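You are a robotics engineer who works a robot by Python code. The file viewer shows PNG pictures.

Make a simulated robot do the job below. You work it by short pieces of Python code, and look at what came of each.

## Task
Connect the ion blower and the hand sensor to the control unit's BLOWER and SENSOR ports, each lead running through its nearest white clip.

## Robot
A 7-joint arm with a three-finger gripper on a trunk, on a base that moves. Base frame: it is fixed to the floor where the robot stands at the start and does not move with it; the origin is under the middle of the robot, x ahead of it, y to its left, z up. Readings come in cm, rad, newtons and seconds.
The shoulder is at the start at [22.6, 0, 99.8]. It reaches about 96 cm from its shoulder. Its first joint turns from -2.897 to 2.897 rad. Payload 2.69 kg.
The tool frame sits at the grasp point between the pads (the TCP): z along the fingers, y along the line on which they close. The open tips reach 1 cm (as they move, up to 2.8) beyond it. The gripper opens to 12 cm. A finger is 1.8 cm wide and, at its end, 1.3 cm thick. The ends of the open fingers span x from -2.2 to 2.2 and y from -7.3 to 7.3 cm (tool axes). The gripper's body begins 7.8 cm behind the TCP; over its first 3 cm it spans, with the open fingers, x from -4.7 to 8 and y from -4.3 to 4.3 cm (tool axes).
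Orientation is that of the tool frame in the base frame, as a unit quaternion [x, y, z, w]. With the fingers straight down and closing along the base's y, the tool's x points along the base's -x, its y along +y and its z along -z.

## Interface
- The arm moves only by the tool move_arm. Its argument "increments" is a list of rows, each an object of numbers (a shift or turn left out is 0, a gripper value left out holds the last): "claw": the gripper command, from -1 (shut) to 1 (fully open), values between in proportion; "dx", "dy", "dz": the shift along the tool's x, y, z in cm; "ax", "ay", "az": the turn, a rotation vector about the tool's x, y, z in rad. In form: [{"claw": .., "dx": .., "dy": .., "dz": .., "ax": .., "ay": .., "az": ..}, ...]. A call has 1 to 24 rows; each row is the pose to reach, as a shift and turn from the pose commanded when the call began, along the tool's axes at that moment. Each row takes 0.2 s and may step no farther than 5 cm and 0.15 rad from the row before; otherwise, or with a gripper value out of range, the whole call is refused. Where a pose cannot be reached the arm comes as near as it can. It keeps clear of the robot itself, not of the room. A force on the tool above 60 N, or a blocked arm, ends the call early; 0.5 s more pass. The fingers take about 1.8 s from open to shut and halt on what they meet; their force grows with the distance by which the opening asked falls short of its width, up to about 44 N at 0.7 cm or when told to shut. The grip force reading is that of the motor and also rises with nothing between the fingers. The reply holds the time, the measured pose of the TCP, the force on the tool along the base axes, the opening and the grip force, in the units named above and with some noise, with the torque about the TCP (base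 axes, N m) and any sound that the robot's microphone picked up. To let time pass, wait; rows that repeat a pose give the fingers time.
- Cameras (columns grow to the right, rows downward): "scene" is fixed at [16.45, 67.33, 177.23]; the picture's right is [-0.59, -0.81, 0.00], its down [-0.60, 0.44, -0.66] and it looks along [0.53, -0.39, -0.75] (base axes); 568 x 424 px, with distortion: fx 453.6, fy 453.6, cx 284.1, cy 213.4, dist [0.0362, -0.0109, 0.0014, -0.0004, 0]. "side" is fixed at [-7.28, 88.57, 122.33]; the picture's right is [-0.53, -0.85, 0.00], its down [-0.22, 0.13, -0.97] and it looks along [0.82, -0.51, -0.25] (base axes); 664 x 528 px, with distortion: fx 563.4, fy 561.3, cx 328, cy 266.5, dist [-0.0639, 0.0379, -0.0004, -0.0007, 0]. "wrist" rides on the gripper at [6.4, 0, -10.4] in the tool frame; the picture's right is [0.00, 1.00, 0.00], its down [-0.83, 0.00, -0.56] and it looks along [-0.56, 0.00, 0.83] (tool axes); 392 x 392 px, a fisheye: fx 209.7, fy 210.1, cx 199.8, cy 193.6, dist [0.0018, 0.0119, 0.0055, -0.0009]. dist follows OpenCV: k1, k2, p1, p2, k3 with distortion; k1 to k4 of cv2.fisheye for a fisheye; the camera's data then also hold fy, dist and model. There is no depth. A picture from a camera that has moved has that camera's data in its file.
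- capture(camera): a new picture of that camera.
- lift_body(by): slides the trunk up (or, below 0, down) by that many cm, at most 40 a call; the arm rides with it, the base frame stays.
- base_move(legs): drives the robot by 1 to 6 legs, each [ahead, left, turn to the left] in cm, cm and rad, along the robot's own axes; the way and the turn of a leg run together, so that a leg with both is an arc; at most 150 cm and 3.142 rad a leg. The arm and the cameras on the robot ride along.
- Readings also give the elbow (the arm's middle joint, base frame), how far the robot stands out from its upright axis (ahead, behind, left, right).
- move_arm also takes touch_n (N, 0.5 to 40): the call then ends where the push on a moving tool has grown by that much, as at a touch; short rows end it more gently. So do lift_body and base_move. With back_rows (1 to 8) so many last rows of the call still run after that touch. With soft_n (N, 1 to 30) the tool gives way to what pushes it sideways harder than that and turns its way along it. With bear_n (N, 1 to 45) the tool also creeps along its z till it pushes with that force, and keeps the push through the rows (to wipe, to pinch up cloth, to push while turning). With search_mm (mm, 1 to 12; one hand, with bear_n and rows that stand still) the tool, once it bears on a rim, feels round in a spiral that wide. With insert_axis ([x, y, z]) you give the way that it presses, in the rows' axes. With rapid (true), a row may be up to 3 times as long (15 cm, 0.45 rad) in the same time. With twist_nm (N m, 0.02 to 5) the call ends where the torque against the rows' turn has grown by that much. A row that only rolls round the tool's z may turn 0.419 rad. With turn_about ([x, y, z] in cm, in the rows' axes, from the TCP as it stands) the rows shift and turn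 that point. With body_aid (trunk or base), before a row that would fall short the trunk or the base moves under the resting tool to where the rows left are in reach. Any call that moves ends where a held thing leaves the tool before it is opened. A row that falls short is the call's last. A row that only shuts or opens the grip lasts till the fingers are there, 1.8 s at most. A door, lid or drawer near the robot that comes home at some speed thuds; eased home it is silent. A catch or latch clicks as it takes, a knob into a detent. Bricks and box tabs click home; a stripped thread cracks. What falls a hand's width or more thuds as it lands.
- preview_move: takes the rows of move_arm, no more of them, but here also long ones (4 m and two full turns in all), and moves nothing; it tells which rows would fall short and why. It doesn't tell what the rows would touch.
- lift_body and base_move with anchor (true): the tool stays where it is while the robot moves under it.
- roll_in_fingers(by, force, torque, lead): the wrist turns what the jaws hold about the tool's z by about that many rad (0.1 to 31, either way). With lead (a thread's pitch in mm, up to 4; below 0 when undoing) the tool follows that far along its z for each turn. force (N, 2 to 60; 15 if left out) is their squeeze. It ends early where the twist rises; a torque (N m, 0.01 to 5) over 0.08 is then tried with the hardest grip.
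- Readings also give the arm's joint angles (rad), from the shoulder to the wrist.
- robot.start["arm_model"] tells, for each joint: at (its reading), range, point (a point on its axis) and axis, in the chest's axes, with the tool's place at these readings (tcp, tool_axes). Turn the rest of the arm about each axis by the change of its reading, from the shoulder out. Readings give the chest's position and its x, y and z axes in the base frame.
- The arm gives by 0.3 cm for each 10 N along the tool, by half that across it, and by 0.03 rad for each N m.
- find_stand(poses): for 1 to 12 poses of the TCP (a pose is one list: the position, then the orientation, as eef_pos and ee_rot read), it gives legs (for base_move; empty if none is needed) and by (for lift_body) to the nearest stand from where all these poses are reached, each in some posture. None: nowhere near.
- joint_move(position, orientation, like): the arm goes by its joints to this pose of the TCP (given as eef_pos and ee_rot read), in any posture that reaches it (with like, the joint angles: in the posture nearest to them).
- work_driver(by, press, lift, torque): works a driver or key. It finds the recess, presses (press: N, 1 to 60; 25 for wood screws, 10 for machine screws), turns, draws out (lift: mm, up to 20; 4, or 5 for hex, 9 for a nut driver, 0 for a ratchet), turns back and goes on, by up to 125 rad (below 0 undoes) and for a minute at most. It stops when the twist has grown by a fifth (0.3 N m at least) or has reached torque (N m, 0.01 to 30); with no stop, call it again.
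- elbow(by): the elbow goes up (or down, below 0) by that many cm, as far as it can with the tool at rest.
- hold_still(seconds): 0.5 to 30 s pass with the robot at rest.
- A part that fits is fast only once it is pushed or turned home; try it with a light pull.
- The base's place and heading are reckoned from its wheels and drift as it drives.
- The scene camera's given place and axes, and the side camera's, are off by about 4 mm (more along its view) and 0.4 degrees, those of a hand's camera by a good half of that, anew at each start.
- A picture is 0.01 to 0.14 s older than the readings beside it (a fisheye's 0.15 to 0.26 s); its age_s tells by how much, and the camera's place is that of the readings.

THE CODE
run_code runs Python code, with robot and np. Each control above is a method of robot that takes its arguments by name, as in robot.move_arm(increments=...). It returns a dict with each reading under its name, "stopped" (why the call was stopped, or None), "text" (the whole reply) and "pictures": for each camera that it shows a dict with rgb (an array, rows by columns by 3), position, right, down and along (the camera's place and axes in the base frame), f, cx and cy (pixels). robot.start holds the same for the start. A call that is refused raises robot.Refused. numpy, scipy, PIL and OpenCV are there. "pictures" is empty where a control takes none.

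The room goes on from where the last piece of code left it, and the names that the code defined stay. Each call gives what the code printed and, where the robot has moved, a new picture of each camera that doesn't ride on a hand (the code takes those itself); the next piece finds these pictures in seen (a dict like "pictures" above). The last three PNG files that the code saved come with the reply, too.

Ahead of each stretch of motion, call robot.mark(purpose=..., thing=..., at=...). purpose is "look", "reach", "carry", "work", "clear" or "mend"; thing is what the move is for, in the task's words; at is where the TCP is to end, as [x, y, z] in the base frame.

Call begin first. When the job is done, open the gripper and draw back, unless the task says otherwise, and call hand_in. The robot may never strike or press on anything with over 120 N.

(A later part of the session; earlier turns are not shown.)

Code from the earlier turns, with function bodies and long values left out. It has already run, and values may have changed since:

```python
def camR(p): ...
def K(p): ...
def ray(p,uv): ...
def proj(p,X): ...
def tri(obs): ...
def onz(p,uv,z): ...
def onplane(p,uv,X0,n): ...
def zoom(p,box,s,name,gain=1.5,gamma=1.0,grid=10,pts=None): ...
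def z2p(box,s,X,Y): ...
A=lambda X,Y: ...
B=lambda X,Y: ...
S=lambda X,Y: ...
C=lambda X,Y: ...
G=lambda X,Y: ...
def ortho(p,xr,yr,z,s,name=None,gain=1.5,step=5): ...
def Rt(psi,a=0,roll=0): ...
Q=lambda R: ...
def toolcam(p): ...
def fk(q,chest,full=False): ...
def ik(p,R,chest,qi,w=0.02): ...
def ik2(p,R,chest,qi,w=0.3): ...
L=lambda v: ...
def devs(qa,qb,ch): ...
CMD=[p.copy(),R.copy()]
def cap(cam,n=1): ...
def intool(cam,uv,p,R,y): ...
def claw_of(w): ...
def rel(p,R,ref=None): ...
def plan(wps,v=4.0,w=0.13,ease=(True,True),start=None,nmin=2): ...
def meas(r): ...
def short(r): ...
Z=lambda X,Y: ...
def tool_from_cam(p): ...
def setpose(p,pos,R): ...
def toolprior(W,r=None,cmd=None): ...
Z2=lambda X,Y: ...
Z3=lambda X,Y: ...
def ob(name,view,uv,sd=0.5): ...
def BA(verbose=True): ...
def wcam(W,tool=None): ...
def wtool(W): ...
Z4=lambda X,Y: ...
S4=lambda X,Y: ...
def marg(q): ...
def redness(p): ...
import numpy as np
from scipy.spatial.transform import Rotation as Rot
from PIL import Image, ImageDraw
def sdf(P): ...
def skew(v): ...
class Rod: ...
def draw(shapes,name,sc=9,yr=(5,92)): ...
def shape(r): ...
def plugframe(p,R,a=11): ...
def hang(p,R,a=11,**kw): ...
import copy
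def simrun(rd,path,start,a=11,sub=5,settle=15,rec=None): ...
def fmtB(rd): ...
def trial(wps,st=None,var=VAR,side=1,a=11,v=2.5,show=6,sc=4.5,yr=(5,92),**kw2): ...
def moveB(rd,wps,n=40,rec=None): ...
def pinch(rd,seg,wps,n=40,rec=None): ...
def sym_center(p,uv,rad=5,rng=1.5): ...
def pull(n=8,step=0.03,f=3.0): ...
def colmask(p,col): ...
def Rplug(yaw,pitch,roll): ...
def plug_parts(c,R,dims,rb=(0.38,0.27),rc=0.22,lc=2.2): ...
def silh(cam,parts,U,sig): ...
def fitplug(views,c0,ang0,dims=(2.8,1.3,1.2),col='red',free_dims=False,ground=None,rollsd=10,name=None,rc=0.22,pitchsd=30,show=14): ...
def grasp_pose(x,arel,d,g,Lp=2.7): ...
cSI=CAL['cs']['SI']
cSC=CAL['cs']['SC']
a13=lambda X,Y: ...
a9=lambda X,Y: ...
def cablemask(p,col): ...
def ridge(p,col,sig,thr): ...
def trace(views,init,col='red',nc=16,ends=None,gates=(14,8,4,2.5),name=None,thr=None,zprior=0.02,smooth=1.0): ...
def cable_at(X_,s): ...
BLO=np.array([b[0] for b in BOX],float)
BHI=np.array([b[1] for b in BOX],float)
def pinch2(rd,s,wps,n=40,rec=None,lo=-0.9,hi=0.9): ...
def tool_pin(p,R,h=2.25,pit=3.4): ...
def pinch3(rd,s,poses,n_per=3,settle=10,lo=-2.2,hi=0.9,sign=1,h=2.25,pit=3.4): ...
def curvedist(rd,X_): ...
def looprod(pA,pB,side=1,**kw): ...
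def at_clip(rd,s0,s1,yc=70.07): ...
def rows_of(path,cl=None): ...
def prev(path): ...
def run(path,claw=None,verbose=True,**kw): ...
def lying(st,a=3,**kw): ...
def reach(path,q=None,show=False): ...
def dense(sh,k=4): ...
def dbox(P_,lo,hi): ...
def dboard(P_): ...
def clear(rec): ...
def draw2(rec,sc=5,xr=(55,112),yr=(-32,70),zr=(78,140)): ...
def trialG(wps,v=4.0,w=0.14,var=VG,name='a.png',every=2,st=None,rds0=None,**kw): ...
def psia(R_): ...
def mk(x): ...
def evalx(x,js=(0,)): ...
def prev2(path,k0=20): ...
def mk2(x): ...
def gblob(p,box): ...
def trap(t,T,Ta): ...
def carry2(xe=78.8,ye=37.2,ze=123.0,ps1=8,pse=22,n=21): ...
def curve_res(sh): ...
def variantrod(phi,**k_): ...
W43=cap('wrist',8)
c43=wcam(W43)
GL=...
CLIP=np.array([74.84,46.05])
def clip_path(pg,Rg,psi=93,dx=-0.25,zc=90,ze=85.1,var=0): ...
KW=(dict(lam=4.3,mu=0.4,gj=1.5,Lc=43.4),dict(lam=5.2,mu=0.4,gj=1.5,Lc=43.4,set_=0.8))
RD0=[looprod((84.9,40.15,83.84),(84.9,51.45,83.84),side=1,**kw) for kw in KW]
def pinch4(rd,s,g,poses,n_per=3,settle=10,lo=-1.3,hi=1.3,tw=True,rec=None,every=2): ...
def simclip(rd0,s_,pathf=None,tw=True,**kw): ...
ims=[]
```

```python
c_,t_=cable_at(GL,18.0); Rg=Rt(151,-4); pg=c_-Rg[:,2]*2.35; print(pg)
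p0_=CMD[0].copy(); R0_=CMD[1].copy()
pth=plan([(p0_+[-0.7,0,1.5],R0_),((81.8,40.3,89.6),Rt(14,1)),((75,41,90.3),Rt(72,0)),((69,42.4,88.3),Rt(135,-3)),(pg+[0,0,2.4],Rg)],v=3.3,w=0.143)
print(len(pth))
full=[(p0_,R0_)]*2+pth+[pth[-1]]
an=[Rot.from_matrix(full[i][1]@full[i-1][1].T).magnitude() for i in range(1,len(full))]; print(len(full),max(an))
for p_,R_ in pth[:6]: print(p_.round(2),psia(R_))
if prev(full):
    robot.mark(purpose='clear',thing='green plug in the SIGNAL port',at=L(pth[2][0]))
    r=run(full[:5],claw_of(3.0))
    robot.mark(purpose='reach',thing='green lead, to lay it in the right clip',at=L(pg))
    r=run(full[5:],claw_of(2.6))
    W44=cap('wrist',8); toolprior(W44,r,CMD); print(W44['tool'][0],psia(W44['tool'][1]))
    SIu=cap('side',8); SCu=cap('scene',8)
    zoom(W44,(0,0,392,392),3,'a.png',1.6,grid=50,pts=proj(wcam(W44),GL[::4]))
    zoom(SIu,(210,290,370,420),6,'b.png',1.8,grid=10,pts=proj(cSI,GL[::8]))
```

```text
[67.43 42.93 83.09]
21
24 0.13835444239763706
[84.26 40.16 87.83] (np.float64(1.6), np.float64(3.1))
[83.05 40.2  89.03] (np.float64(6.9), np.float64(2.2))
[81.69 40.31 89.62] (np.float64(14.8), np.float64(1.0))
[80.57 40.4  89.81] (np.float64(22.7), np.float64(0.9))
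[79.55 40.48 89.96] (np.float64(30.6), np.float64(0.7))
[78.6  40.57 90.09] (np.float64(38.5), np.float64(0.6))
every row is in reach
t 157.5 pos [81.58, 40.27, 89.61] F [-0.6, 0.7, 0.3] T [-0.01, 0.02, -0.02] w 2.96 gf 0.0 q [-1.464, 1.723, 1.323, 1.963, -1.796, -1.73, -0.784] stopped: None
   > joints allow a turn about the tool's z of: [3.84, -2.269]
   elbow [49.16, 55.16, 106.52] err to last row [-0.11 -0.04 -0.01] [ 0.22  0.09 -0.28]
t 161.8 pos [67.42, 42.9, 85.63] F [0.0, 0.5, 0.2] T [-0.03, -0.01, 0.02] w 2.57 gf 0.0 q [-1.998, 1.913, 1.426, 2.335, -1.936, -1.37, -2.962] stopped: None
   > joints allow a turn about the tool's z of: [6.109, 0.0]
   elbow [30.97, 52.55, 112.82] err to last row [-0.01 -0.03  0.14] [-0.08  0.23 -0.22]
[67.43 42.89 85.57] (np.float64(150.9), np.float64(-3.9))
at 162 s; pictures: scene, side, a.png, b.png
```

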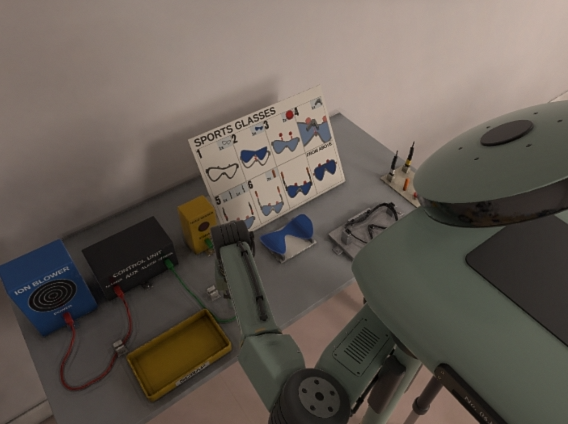

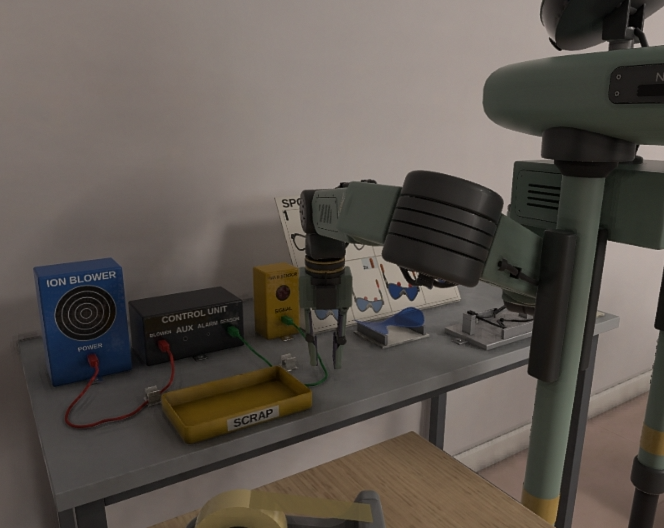

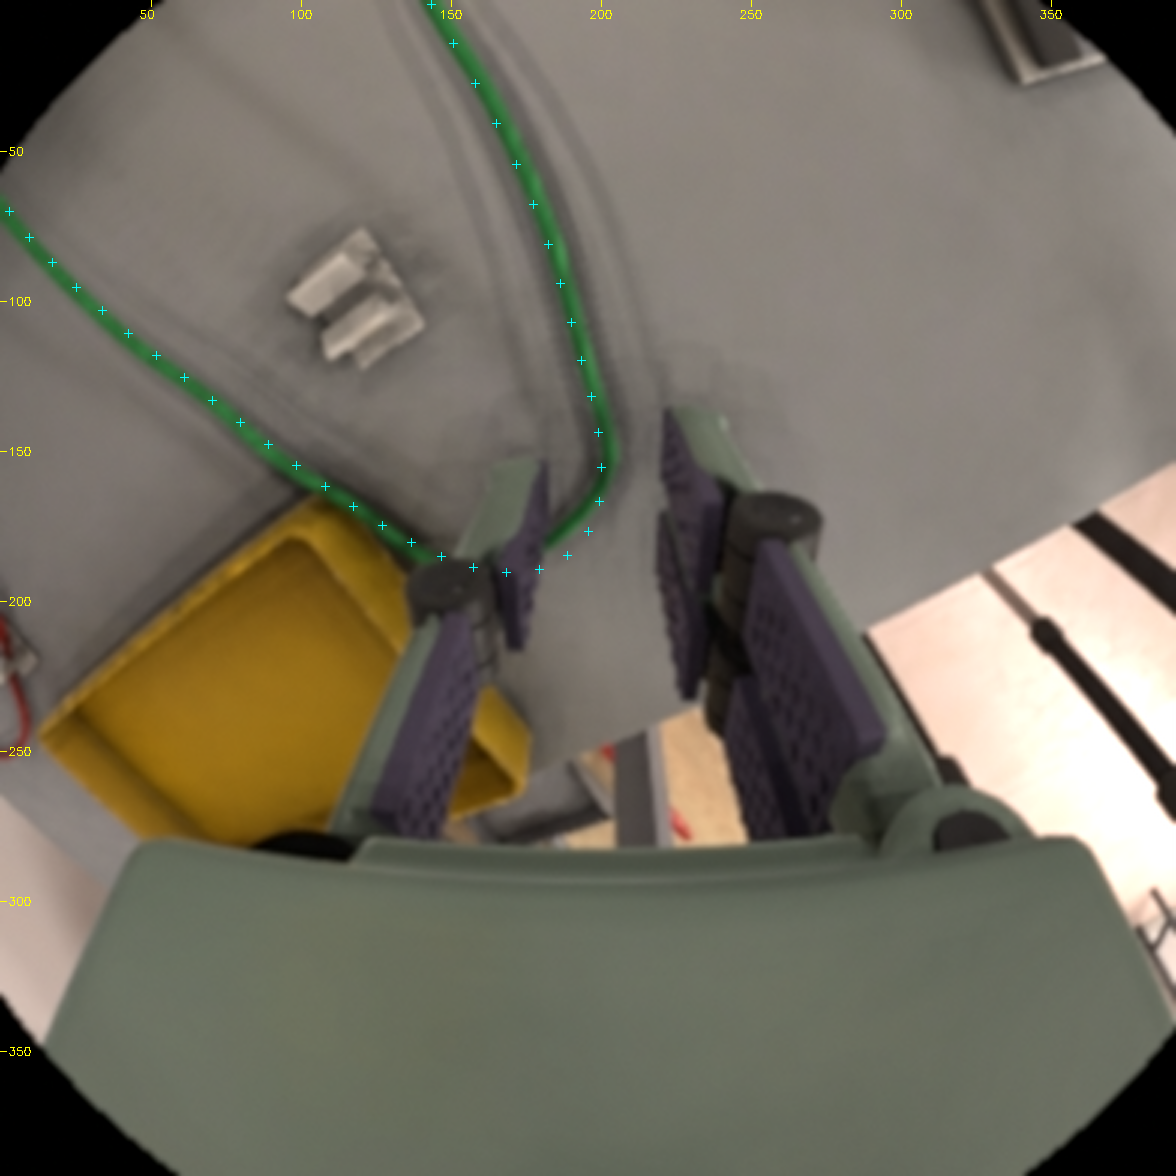

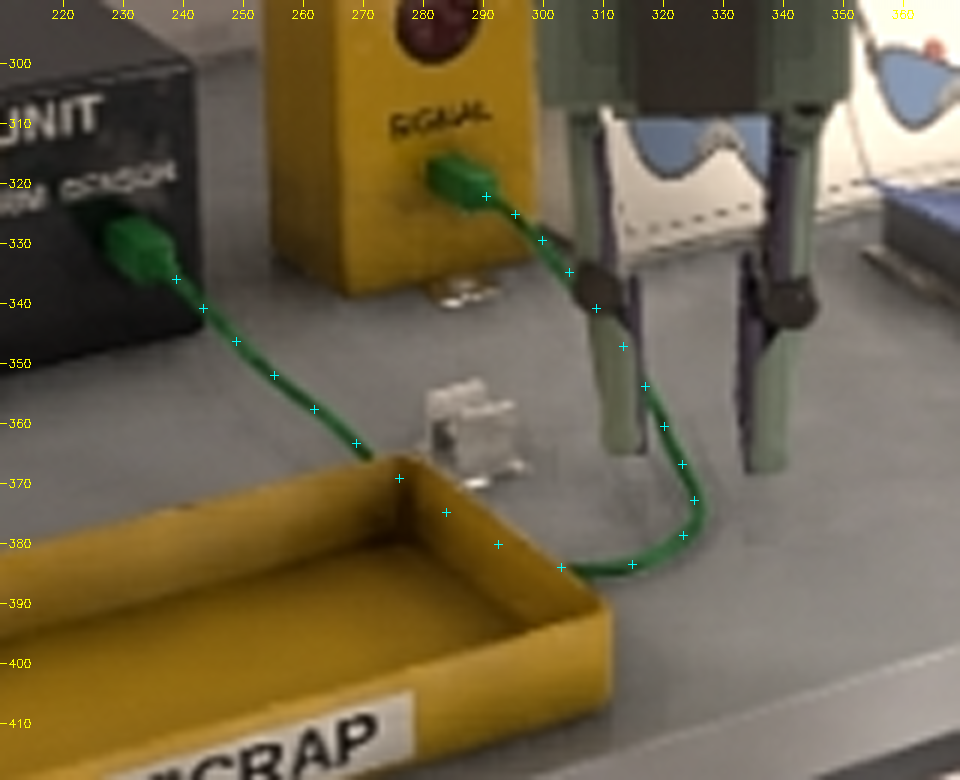

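```python
c44=wcam(W44)
GL2=trace([(cSI,SIu),(cSC,SCu),(c44,W44),(c43,W43)],GL[::6].tolist()+[GL[-1].tolist()] if False else np.vstack([GL[::6],GL[-1:]]),col='green',nc=20,ends=(GL[0],GL[-1]),name='c.png',gates=(6,4,2.5))
print(len(GL2)*0.25)
for s_ in (12,14,16,17,17.5,18,18.5,19,20,22):
    c_,t_=cable_at(GL2,s_); print(s_,c_.round(2),'psi',round(np.degrees(np.arctan2(t_[1],t_[0])),1),'pitch',round(np.degrees(np.arcsin(t_[2])),1))
ortho(c44,(62,80),(36,54),80.5,50,'a.png',gain=1.6,step=1);
```

```text
43.25
12 [73.21 41.03 81.5 ] psi 167.7 pitch -14.6
14 [71.33 41.5  81.02] psi 164.8 pitch -12.5
16 [69.43 42.01 80.64] psi 164.8 pitch -9.8
17 [68.49 42.29 80.48] psi 159.6 pitch -8.4
17.5 [68.03 42.47 80.41] psi 154.0 pitch -7.7
18 [67.6  42.71 80.34] psi 146.3 pitch -6.9
18.5 [67.2  43.02 80.29] psi 136.9 pitch -6.1
19 [66.87 43.39 80.24] psi 127.3 pitch -5.1
20 [66.4  44.26 80.17] psi 111.0 pitch -2.8
22 [66.1  46.23 80.16] psi 85.7 pitch 1.6
at 162 s; pictures: a.png
```

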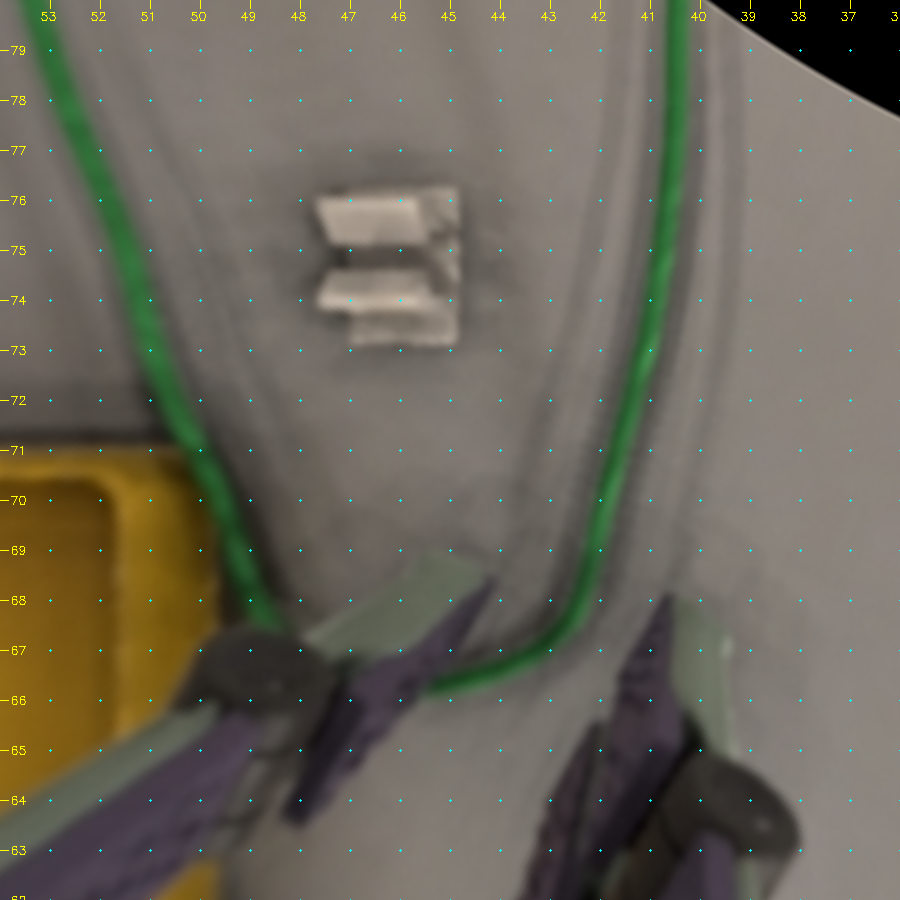

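```python
CMD[0],CMD[1]=W44['tool'][0].copy(),W44['tool'][1].copy()
Rg=Rt(151,0); pg=np.array([67.96,42.56,82.85])
robot.mark(purpose='reach',thing='green lead, to lay it in the right clip',at=L(pg))
pth=[(CMD[0]*0.6+np.r_[pg[:2],83.9]*0.4,Rt(151,-2.4)),(np.r_[pg[:2],84.2],Rt(151,-0.6))]+[(np.r_[pg[:2],z_],Rg) for z_ in (83.7,83.35,83.1,82.95,82.85)]
r=run(pth+[pth[-1]],claw_of(1.9),touch_n=3)
W45=cap('wrist',8); toolprior(W45,r,None if r['stopped'] else CMD); print(W45['tool'][0],psia(W45['tool'][1]))
SIv=cap('side',8)
zoom(W45,(150,110,250,220),9,'a.png',1.8,grid=10); zoom(SIv,(295,345,355,400),14,'b.png',1.8,grid=10)
```

```text
t 163.0 pos [67.84, 42.74, 84.31] F [-0.5, 0.0, 0.5] T [0.02, -0.01, -0.01] w 1.89 gf 0.0 q [-1.934, 1.948, 1.487, 2.332, -1.904, -1.365, -3.007] stopped: None
   > out of reach, approached as far as the arm can: row 3 (row 3: the arm would meet the robot's body; short by 0.5 cm and 0.017 rad)
   > joints allow a turn about the tool's z of: [6.109, 0.0]
   elbow [33.27, 52.74, 113.89] err to last row [-0.12  0.18  1.46] [-0.25 -0.53 -0.29]
[67.89 42.64 83.82] (np.float64(150.9), np.float64(-0.4))
at 163 s; pictures: scene, side, a.png, b.png
```

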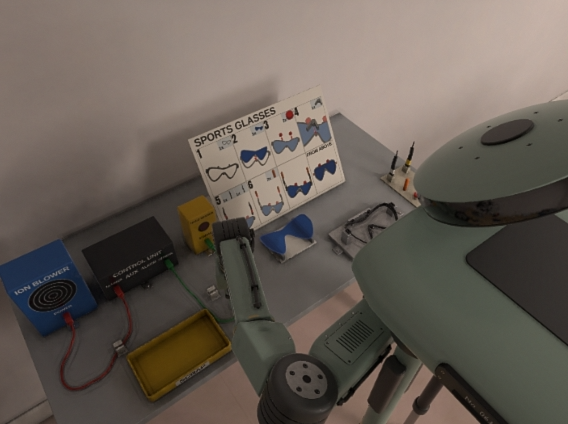

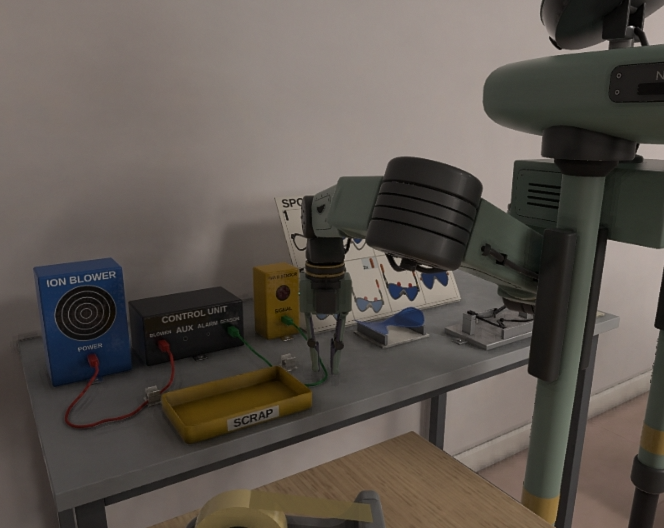

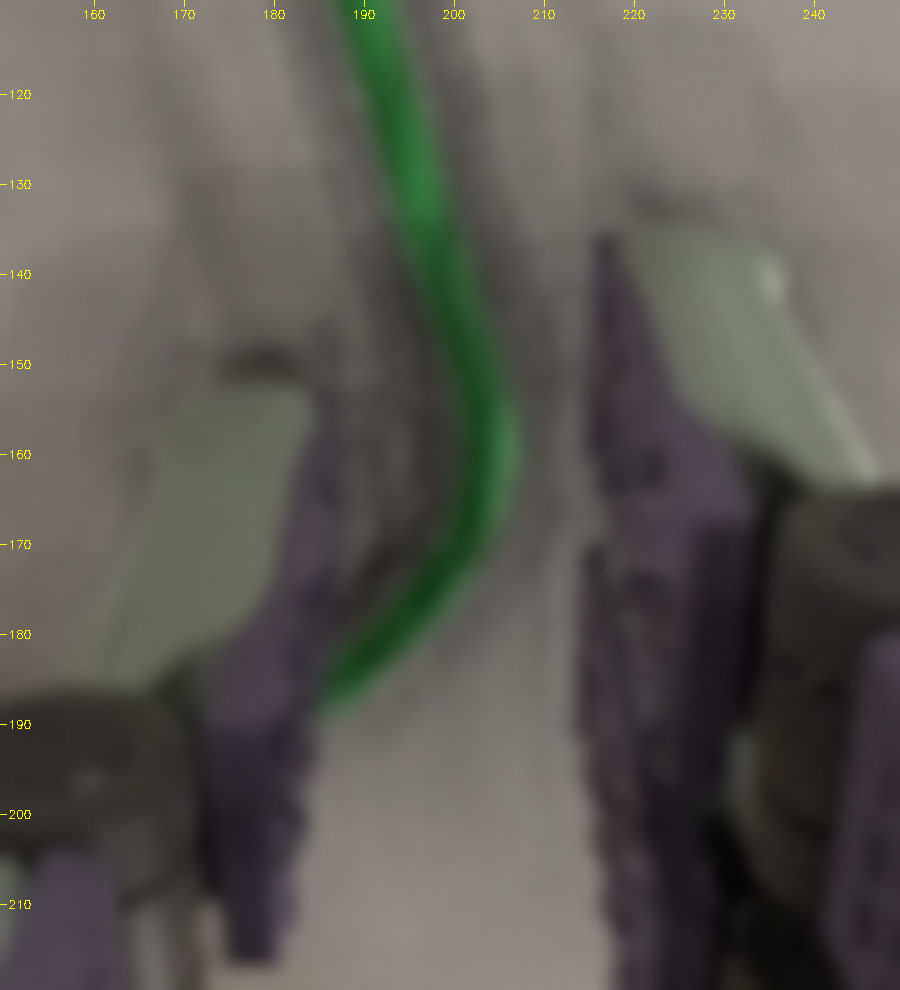

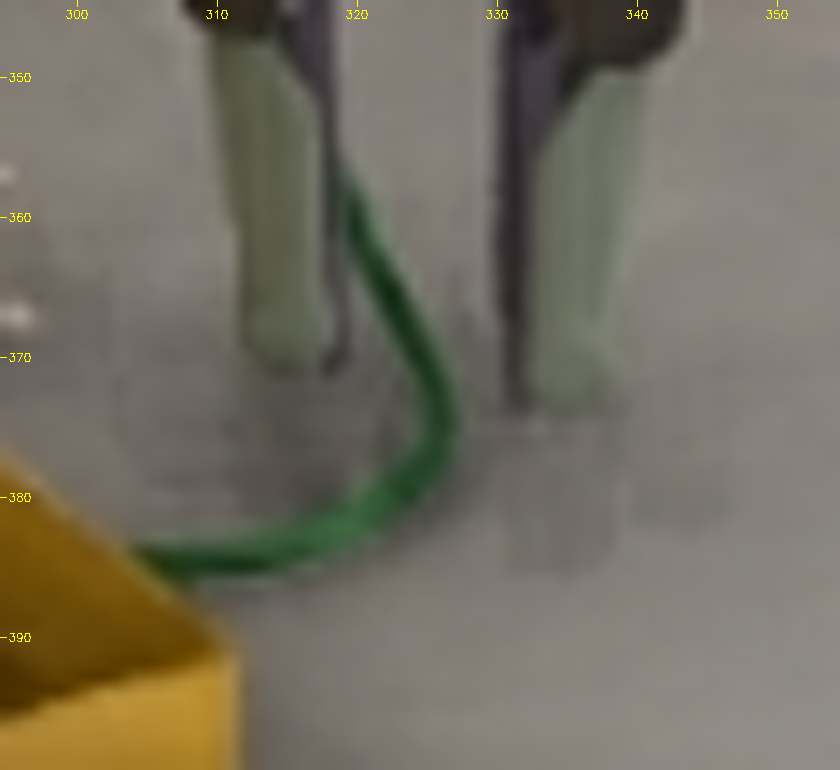

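```python
toolprior(W45,r,None); print(W45['tool'][0],psia(W45['tool'][1]))
print(robot.preview_move(increments=[dict(dz=0.0)])['text'])
print(robot.preview_move(increments=[dict(dz=0.0,az=0.02)])['text'])
CMD[0],CMD[1]=W45['tool'][0].copy(),W45['tool'][1].copy()
for ps_,a_ in ((149,0),(147,0),(145,0),(143,0),(149,-2),(147,-2),(151,-4)):
    pth=plan([(np.array([67.96,42.56,82.8]),Rt(ps_,a_))],v=0.4,w=0.04); print(ps_,a_,end=' '); prev(pth)
```

```text
[67.85 42.68 84.31] (np.float64(150.9), np.float64(-0.5))
every row is in reach
every row is in reach
149 0 every row is in reach
147 0 every row is in reach
145 0 every row is in reach
143 0 every row is in reach
149 -2 every row is in reach
147 -2 every row is in reach
151 -4 every row is in reach
at 163 s; pictures: scene, side
```

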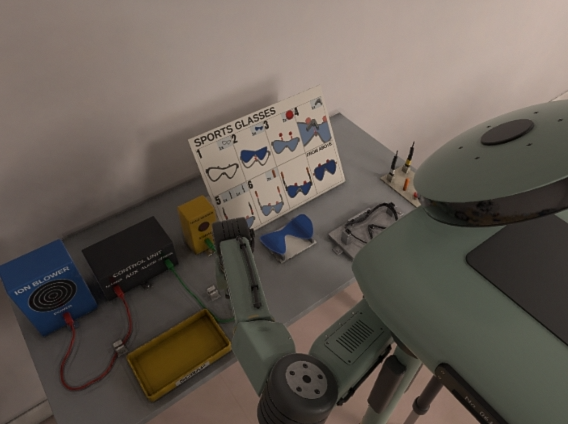

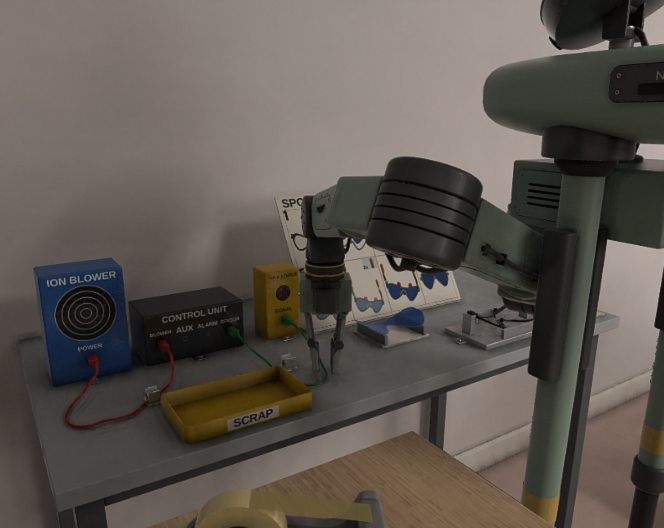

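```python
c45=wcam(W45)
for u,z_ in [((190.5,110),80.85),((196.3,130),80.62),((202.3,150),80.42),((204,161),80.34),((201.8,170),80.28),((196.3,178),80.24),((188,186),80.2)]:
    X_=onz(c45,u,z_).reshape(3); print(u,X_.round(2),((X_-[67.96,42.56,82.85])@Rt(147,0)).round(2))
```

```text
(190.5, 110) [71.46 41.47 80.85] [ 3.53 -0.99  2.  ]
(196.3, 130) [69.99 41.86 80.62] [ 2.09 -0.52  2.23]
(202.3, 150) [68.4  42.26 80.42] [0.53 0.01 2.43]
(204, 161) [67.52 42.59 80.34] [-0.38  0.21  2.51]
(201.8, 170) [66.91 43.12 80.28] [-1.19  0.1   2.57]
(196.3, 178) [66.48 43.86 80.24] [-1.95 -0.28  2.61]
(188, 186) [66.14 44.83 80.2 ] [-2.76 -0.91  2.65]
at 163 s; pictures: none, as the robot has not moved
```

```python
Rg=Rt(147,0); pg=np.array([67.96,42.56,82.85])+Rg[:,1]*0.03+Rg[:,0]*0.08
pth=[(np.r_[pg[:2],83.95],Rt(148.5,-0.2))]+[(np.r_[pg[:2],z_],Rg) for z_ in (83.55,83.2,83.0,82.85,82.85)]
r=run(pth,claw_of(1.9),touch_n=3)
fell='out of reach' in r['text']
if not fell:
    if r['stopped']:
        r=run([(CMD[0]+[0,0,0.08],CMD[1])]*3,[claw_of(1.2),-1,-1])
    else:
        r=run([pth[-1]]*2,-1)
W46=cap('wrist',8); toolprior(W46,r,None); print(W46['tool'][0],psia(W46['tool'][1]))
SIv=cap('side',8)
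zoom(W46,(150,100,250,210),9,'a.png',2.0,grid=10); zoom(SIv,(295,345,355,400),14,'b.png',1.8,grid=10)
```

```text
t 164.4 pos [67.99, 42.47, 82.8] F [-0.2, -1.1, -0.5] T [-0.03, -0.05, -0.01] w 1.89 gf 0.0 q [-1.909, 1.929, 1.524, 2.339, -1.864, -1.358, -2.971] stopped: None
   > joints allow a turn about the tool's z of: [5.934, 0.0]
   elbow [34.02, 53.46, 112.82] err to last row [-0.02 -0.02 -0.05] [0.   0.   0.23]
t 165.6 pos [68.0, 42.47, 82.81] F [0.6, 0.0, -0.3] T [-0.02, -0.05, 0.01] w 0.27 gf 43.7 q [-1.911, 1.927, 1.522, 2.339, -1.864, -1.36, -2.965] stopped: None
   > mean force: [0.13, 0.16, 0.1]
   > joints allow a turn about the tool's z of: [5.934, 0.0]
   elbow [34.12, 53.18, 112.79] err to last row [-0.01 -0.02 -0.04] [0.   0.   0.01]
[67.97 42.54 82.87] (np.float64(147.1), np.float64(0.0))
at 166 s; pictures: scene, side, a.png, b.png
```

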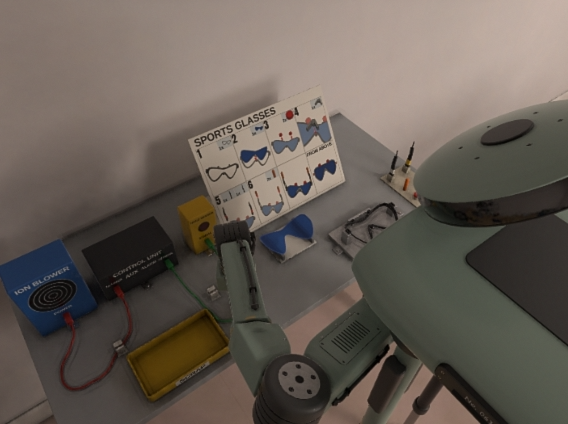

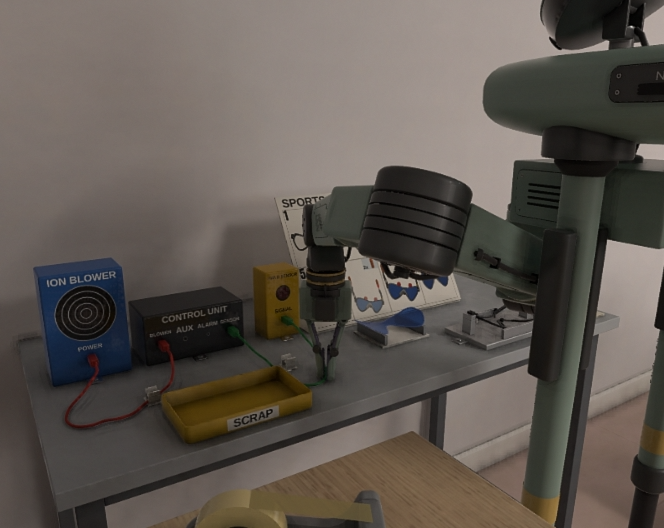

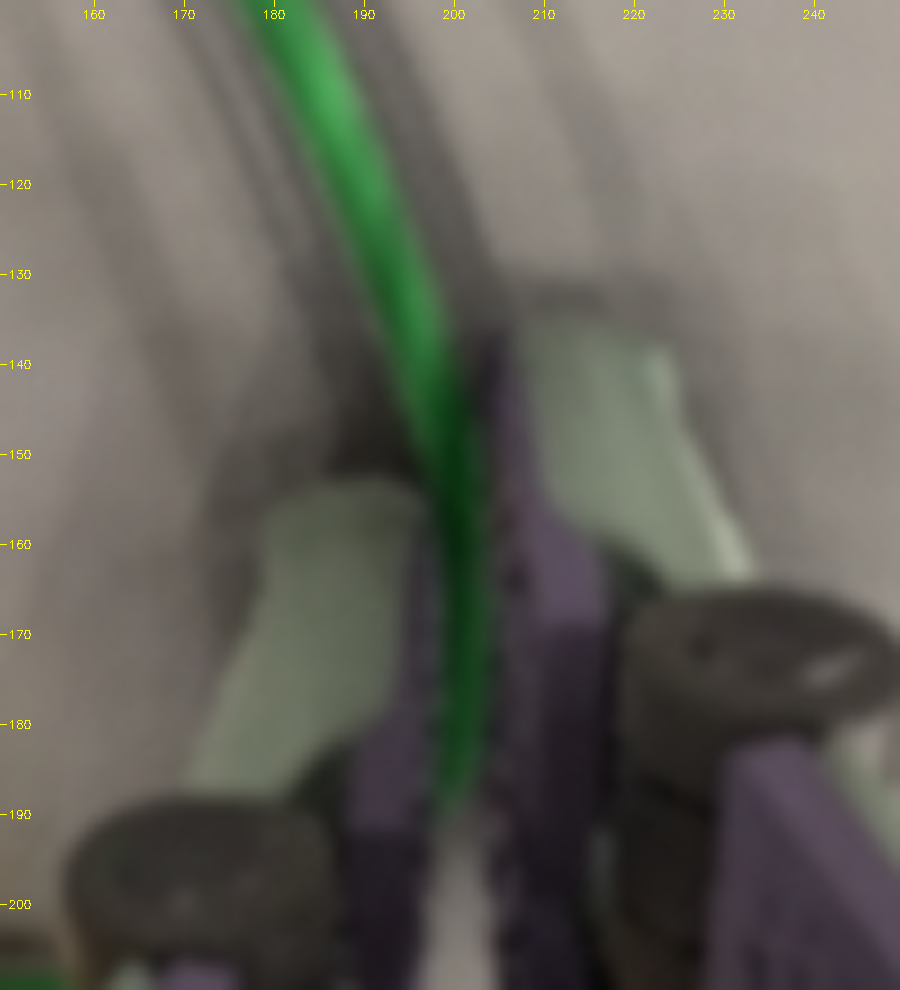

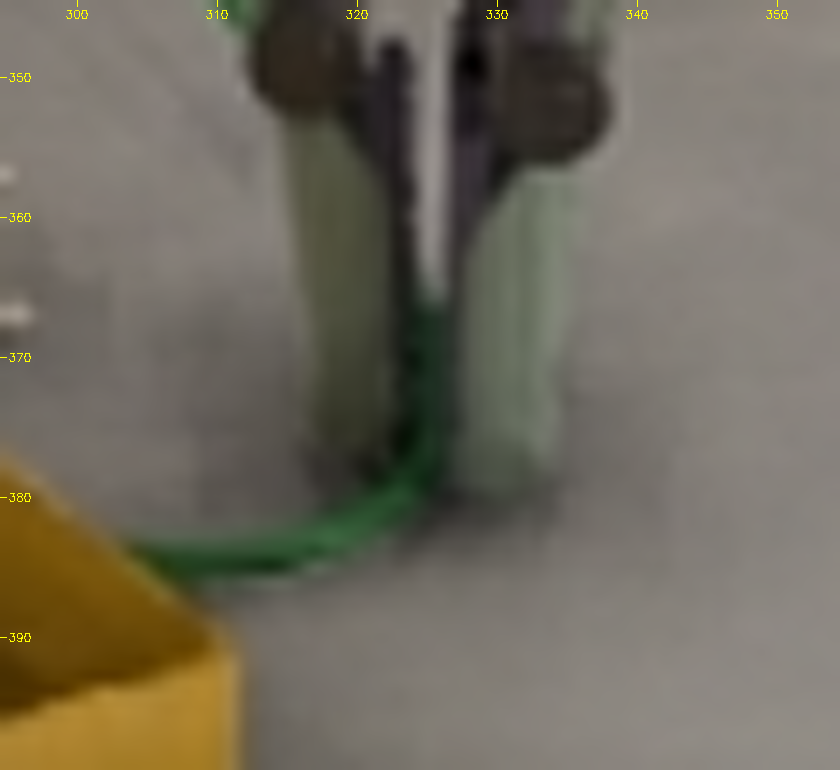

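```python
toolprior(W46,r,CMD); CMD[0],CMD[1]=W46['tool'][0].copy(),W46['tool'][1].copy()
CLIP=np.array([74.76,46.0])
def pose_cable(c,psi,a,h=2.45):
    R_=Rt(psi,a); return (np.array(c,float)-R_[:,2]*h,R_)
hvC=pose_cable((74.5,49.7,82.9),89,5)
w_=[(CMD[0]+[0.5,0.0,3.0],Rt(146,0)),((69.6,44.0,89.8),Rt(137,0)),((72.8,48.4,89.8),Rt(108,2)),(hvC[0]+[0,0.1,1.8],hvC[1]),hvC]
pth=plan(w_,v=1.8,w=0.1); print(len(pth),hvC[0])
if prev(pth):
    robot.mark(purpose='carry',thing='green lead to the right clip',at=L(hvC[0]+[0,0,-2.2]))
    r=run(pth+[pth[-1]]*2,-1)
    W47=cap('wrist',8); toolprior(W47,r,CMD); print(W47['tool'][0],psia(W47['tool'][1]))
    SIw=cap('side',8); SCw=cap('scene',8)
    zoom(W47,(0,0,392,392),2,'a.png',1.8,grid=50); zoom(SIw,(180,290,340,410),6,'b.png',1.8,grid=10)
    ortho(wcam(W47),(70,82),(39,53),82.4,70,'c.png',gain=1.6,step=1);
```

```text
16 [74.5  49.49 85.34]
every row is in reach
t 169.3 pos [74.55, 49.44, 85.41] F [0.1, 0.2, 0.9] T [0.0, 0.0, 0.01] w 0.27 gf 43.8 q [-1.749, 1.773, 1.456, 2.063, -1.719, -1.599, -1.871] stopped: None
   > mean force: [-0.13, 0.27, 0.11]
   > joints allow a turn about the tool's z of: [4.887, -1.047]
   elbow [39.2, 55.27, 107.79] err to last row [ 0.05 -0.05  0.07] [ 0.03 -0.11 -0.14]
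[74.49 49.46 85.37] (np.float64(89.0), np.float64(5.0))
at 169 s; pictures: scene, side, a.png, b.png, c.png
```

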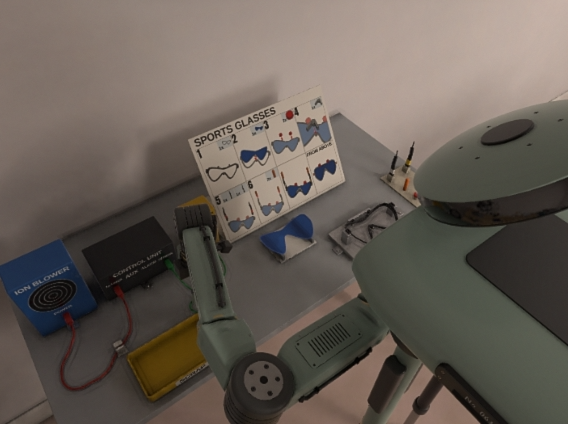

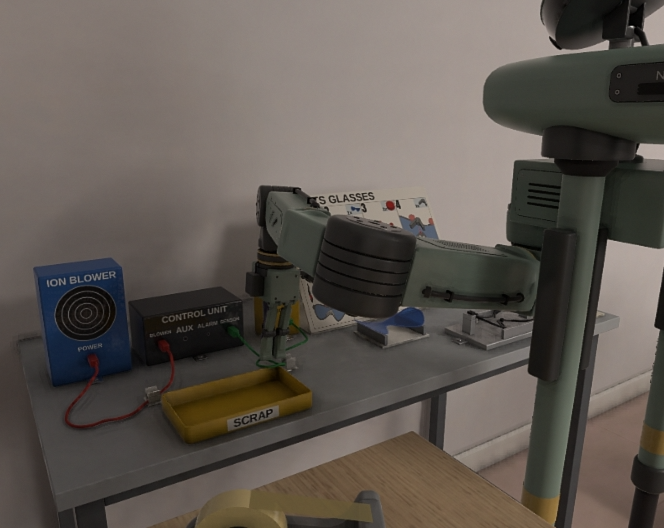

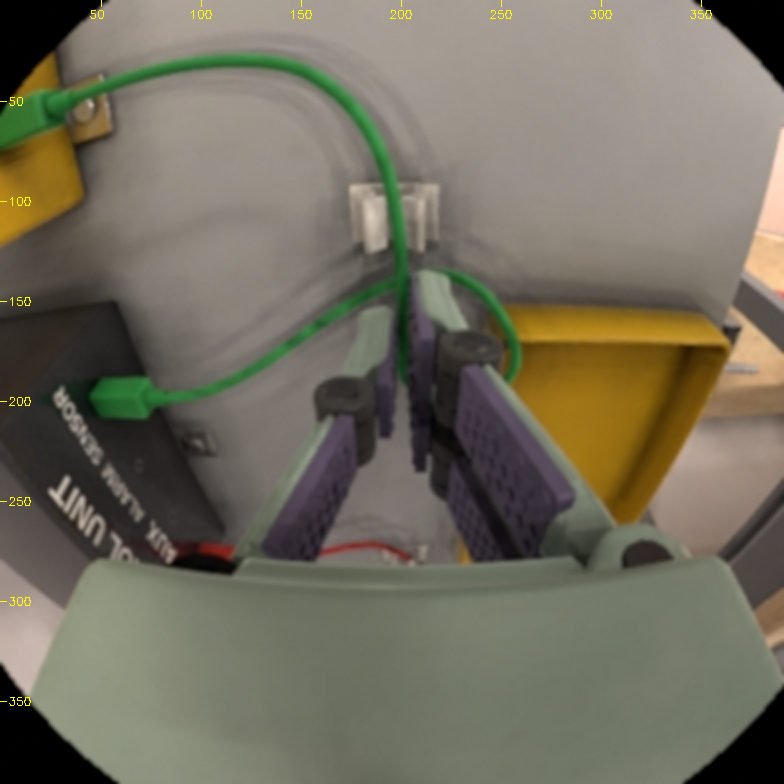

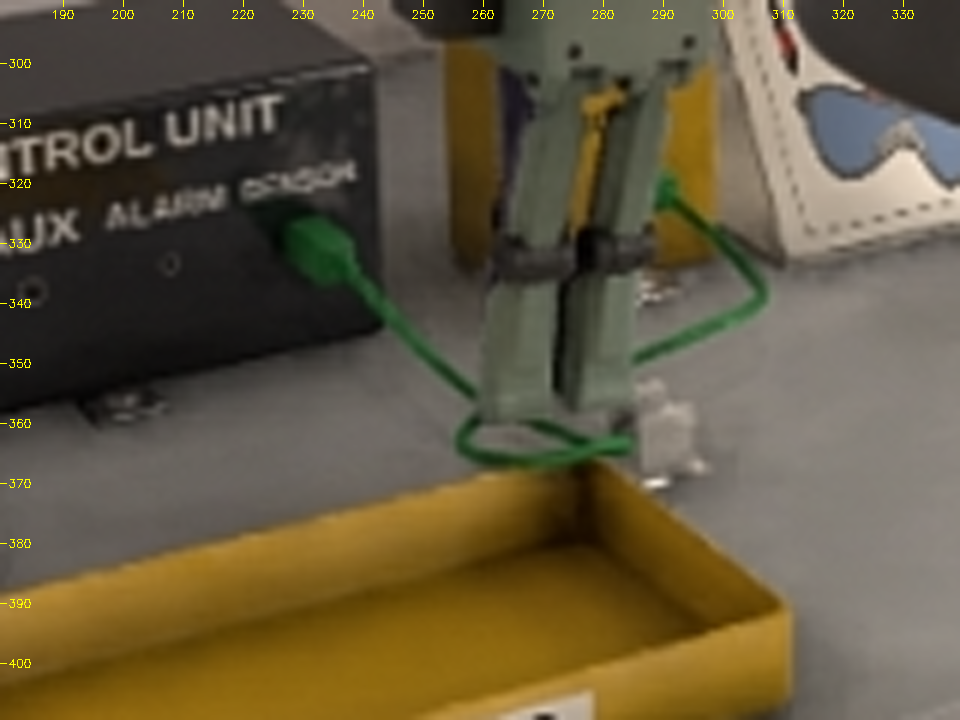

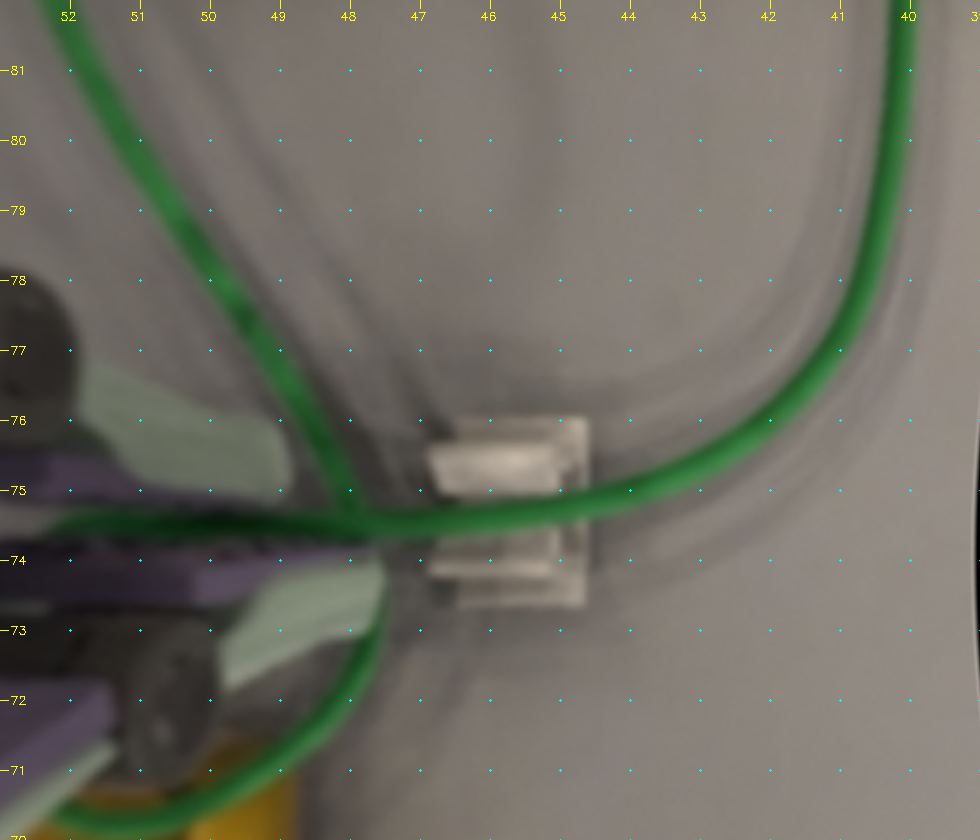

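```python
c47=wcam(W47)
init=np.array([(84.9,40.15,83.84),(81,40.3,83.7),(77.6,40.9,83.5),(75.7,42.8,83.2),(74.7,45.8,83),(74.5,48,82.9),(74.5,50,82.9),(74.3,51.8,82.8),(73.2,52.9,82.8),(71.5,52.8,82.9),(70.3,51.2,82.9),(71,49.2,82.6),(72.6,47.9,82),(74.6,48,81.6),(77.5,49.5,82),(81,51.2,83.2),(84.9,51.45,83.84)])
GL3=trace([(cSI,SIw),(c47,W47)],init,col='green',nc=24,ends=(GL[0],GL[-1]),name='a.png',gates=(6,4,2.5))
print(len(GL3)*0.25); print(np.c_[np.arange(len(GL3))*0.25,GL3][::6].round(1))
zoom(W47,(160,110,280,230),8,'b.png',2.0,grid=10); zoom(SIw,(245,335,305,380),16,'c.png',1.8,grid=10)
```

```text
42.75
[[ 0.  84.9 40.2 83.8]
 [ 1.5 83.4 40.2 83.7]
 [ 3.  81.9 40.2 83.6]
 [ 4.5 80.4 40.3 83.5]
 [ 6.  78.9 40.5 83.5]
 [ 7.5 77.5 40.9 83.5]
 [ 9.  76.2 41.7 83.6]
 [10.5 75.3 42.9 83.6]
 [12.  74.8 44.3 83.6]
 [13.5 74.6 45.7 83.6]
 [15.  74.5 47.2 83.4]
 [16.5 74.5 48.7 83.3]
 [18.  74.5 50.2 83.1]
 [19.5 74.2 51.7 83. ]
 [21.  73.3 52.8 82.8]
 [22.5 71.8 52.9 82.9]
 [24.  70.7 51.9 83. ]
 [25.5 70.5 50.5 83. ]
 [27.  71.  49.2 82.6]
 [28.5 72.1 48.3 82. ]
 [30.  73.4 48.1 81.4]
 [31.5 74.8 48.5 81.2]
 [33.  76.2 49.2 81.3]
 [34.5 77.5 49.9 81.6]
 [36.  78.7 50.5 82.1]
 [37.5 80.  51.  82.6]
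 [39.  81.4 51.4 83.2]
 [40.5 82.7 51.6 83.7]
 [42.  84.2 51.6 83.9]]
at 169 s; pictures: a.png, b.png, c.png
```

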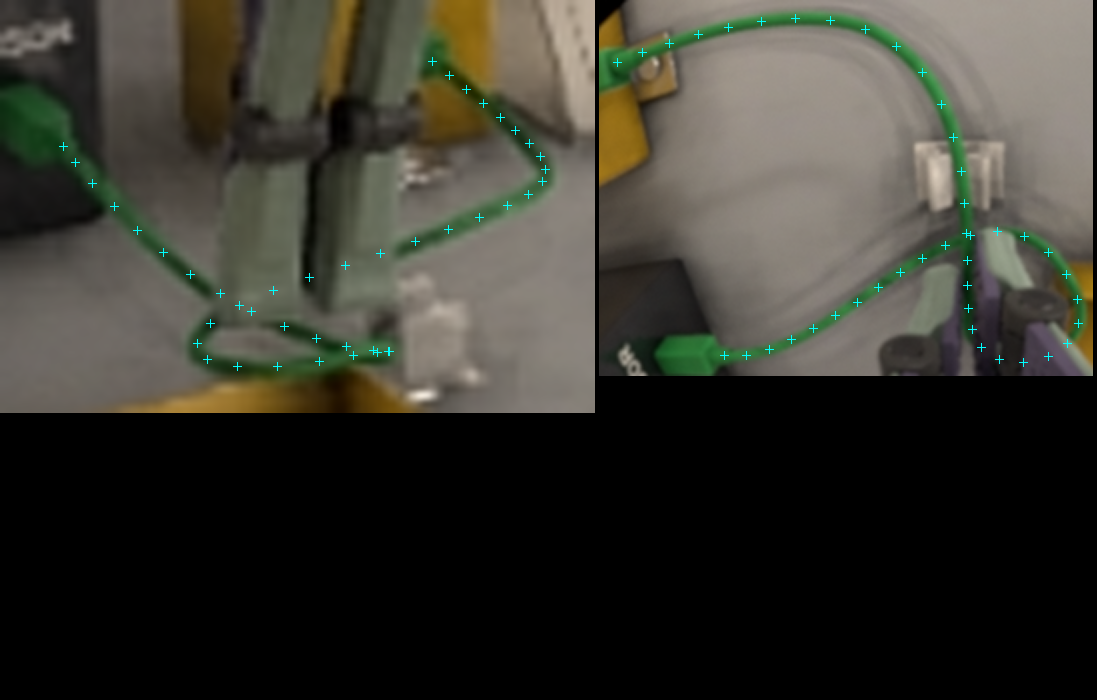

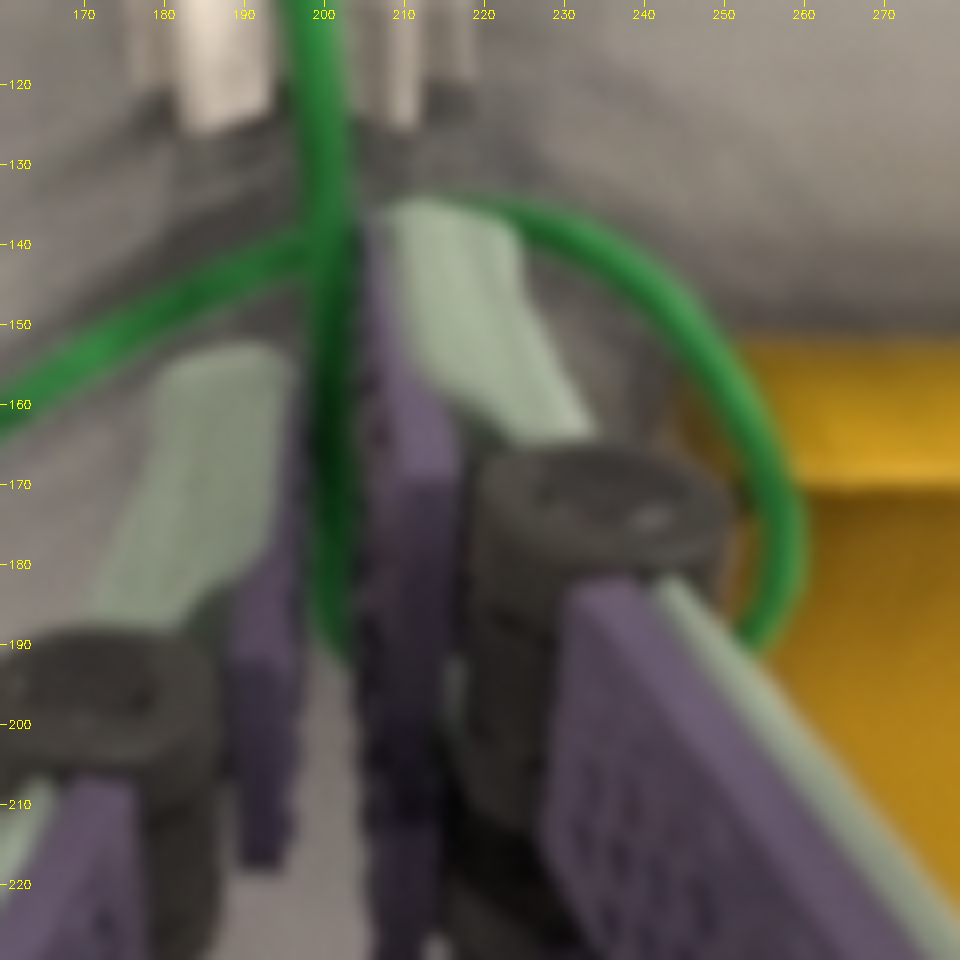

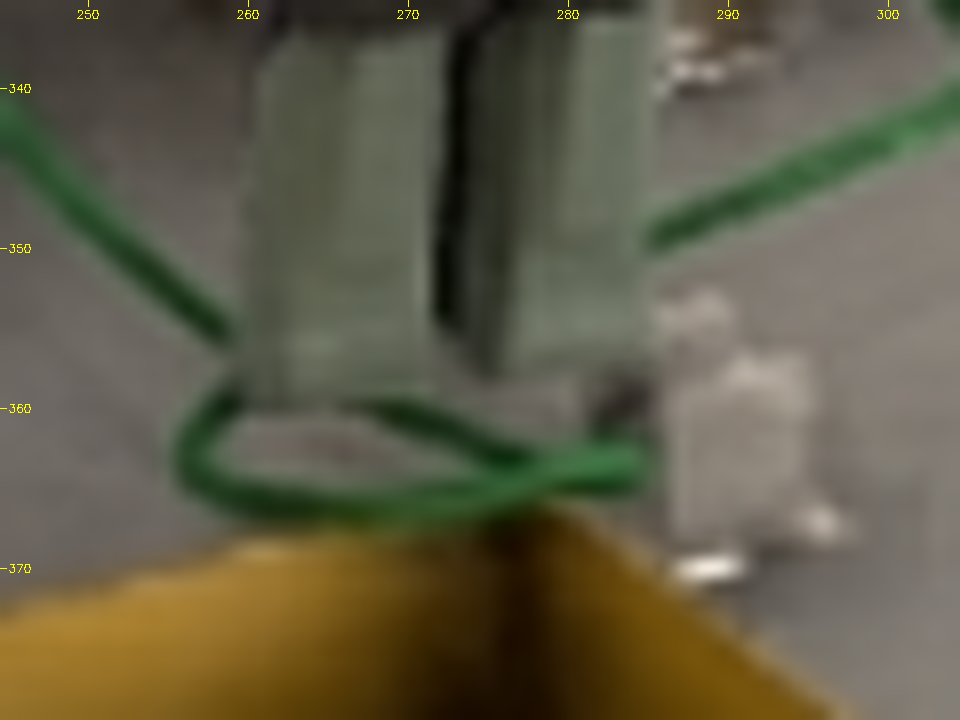

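```python
print([ (BLO[i].tolist(),BHI[i].tolist()) for i in range(1,5)])
for i in range(1,5): BHI[i][2]=82.7
path_real=pth[:]
G_real=(W46['tool'][0].copy(),W46['tool'][1].copy())
def realrod(**kw):
    rd=looprod((84.9,40.15,83.84),(84.9,51.45,83.84),side=1,**kw); e0=curvedist(rd,GL2)
    s_=17.6; sa=np.arange(rd.N+1)*rd.l; c_=np.array([np.interp(s_,sa,rd.x[:,k]) for k in range(3)]); t_=np.array([np.interp(s_+0.8,sa,rd.x[:,k])-np.interp(s_-0.8,sa,rd.x[:,k]) for k in range(3)])
    pinch4(rd,s_,G_real,[],settle=0,tw=False,lo=-1.0,hi=1.0)
    idx,loc=rd.clamp; sa2=((rd.seg+rd.loc[:,0]/rd.l)*rd.l)[idx]-s_
    rd.clamp=(idx,np.c_[-sa2,0*sa2,2.35+sa2*0.17])
    rec=[shape(rd)]; pinch4(rd,s_,G_real,[G_real]+path_real,rec=rec); return rd,e0,rec
RR=[]
for kw in (dict(lam=4.3,mu=0.4,gj=1.5),dict(lam=4.3,mu=0.4,gj=0.75),dict(lam=5.0,mu=0.4,gj=0.75),dict(lam=3.8,mu=0.4,gj=1.5),dict(lam=4.6,mu=0.6,gj=1.5,set_=0.8),dict(lam=4.6,mu=0.3,gj=0.4)):
    rd,e0,rec=realrod(Lc=43.0,N=28,**kw); print(kw,round(e0,2),round(curvedist(rd,GL3),2)); RR.append((rd,rec))
ims=[draw2(rec+[np.vstack([GL3[::4],GL3[-1:]])],yr=(35,65),xr=(58,92),zr=(78,100),sc=9) for rd,rec in RR]
Image.fromarray(np.vstack([np.hstack(ims[i:i+2]) for i in (0,2,4)])).save('a.png')
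```

```text
[([59.4, 50.0, 80.0], [59.8, 69.8, 82.7]), ([70.4, 50.0, 80.0], [70.8, 69.8, 82.7]), ([59.4, 50.0, 80.0], [70.8, 50.4, 82.7]), ([59.4, 69.4, 80.0], [70.8, 69.8, 82.7])]
{'lam': 4.3, 'mu': 0.4, 'gj': 1.5} 0.35 0.83
{'lam': 4.3, 'mu': 0.4, 'gj': 0.75} 0.35 0.69
{'lam': 5.0, 'mu': 0.4, 'gj': 0.75} 0.3 0.69
{'lam': 3.8, 'mu': 0.4, 'gj': 1.5} 0.48 0.85
{'lam': 4.6, 'mu': 0.6, 'gj': 1.5, 'set_': 0.8} 0.45 0.8
{'lam': 4.6, 'mu': 0.3, 'gj': 0.4} 0.28 0.74
at 169 s; pictures: a.png
```

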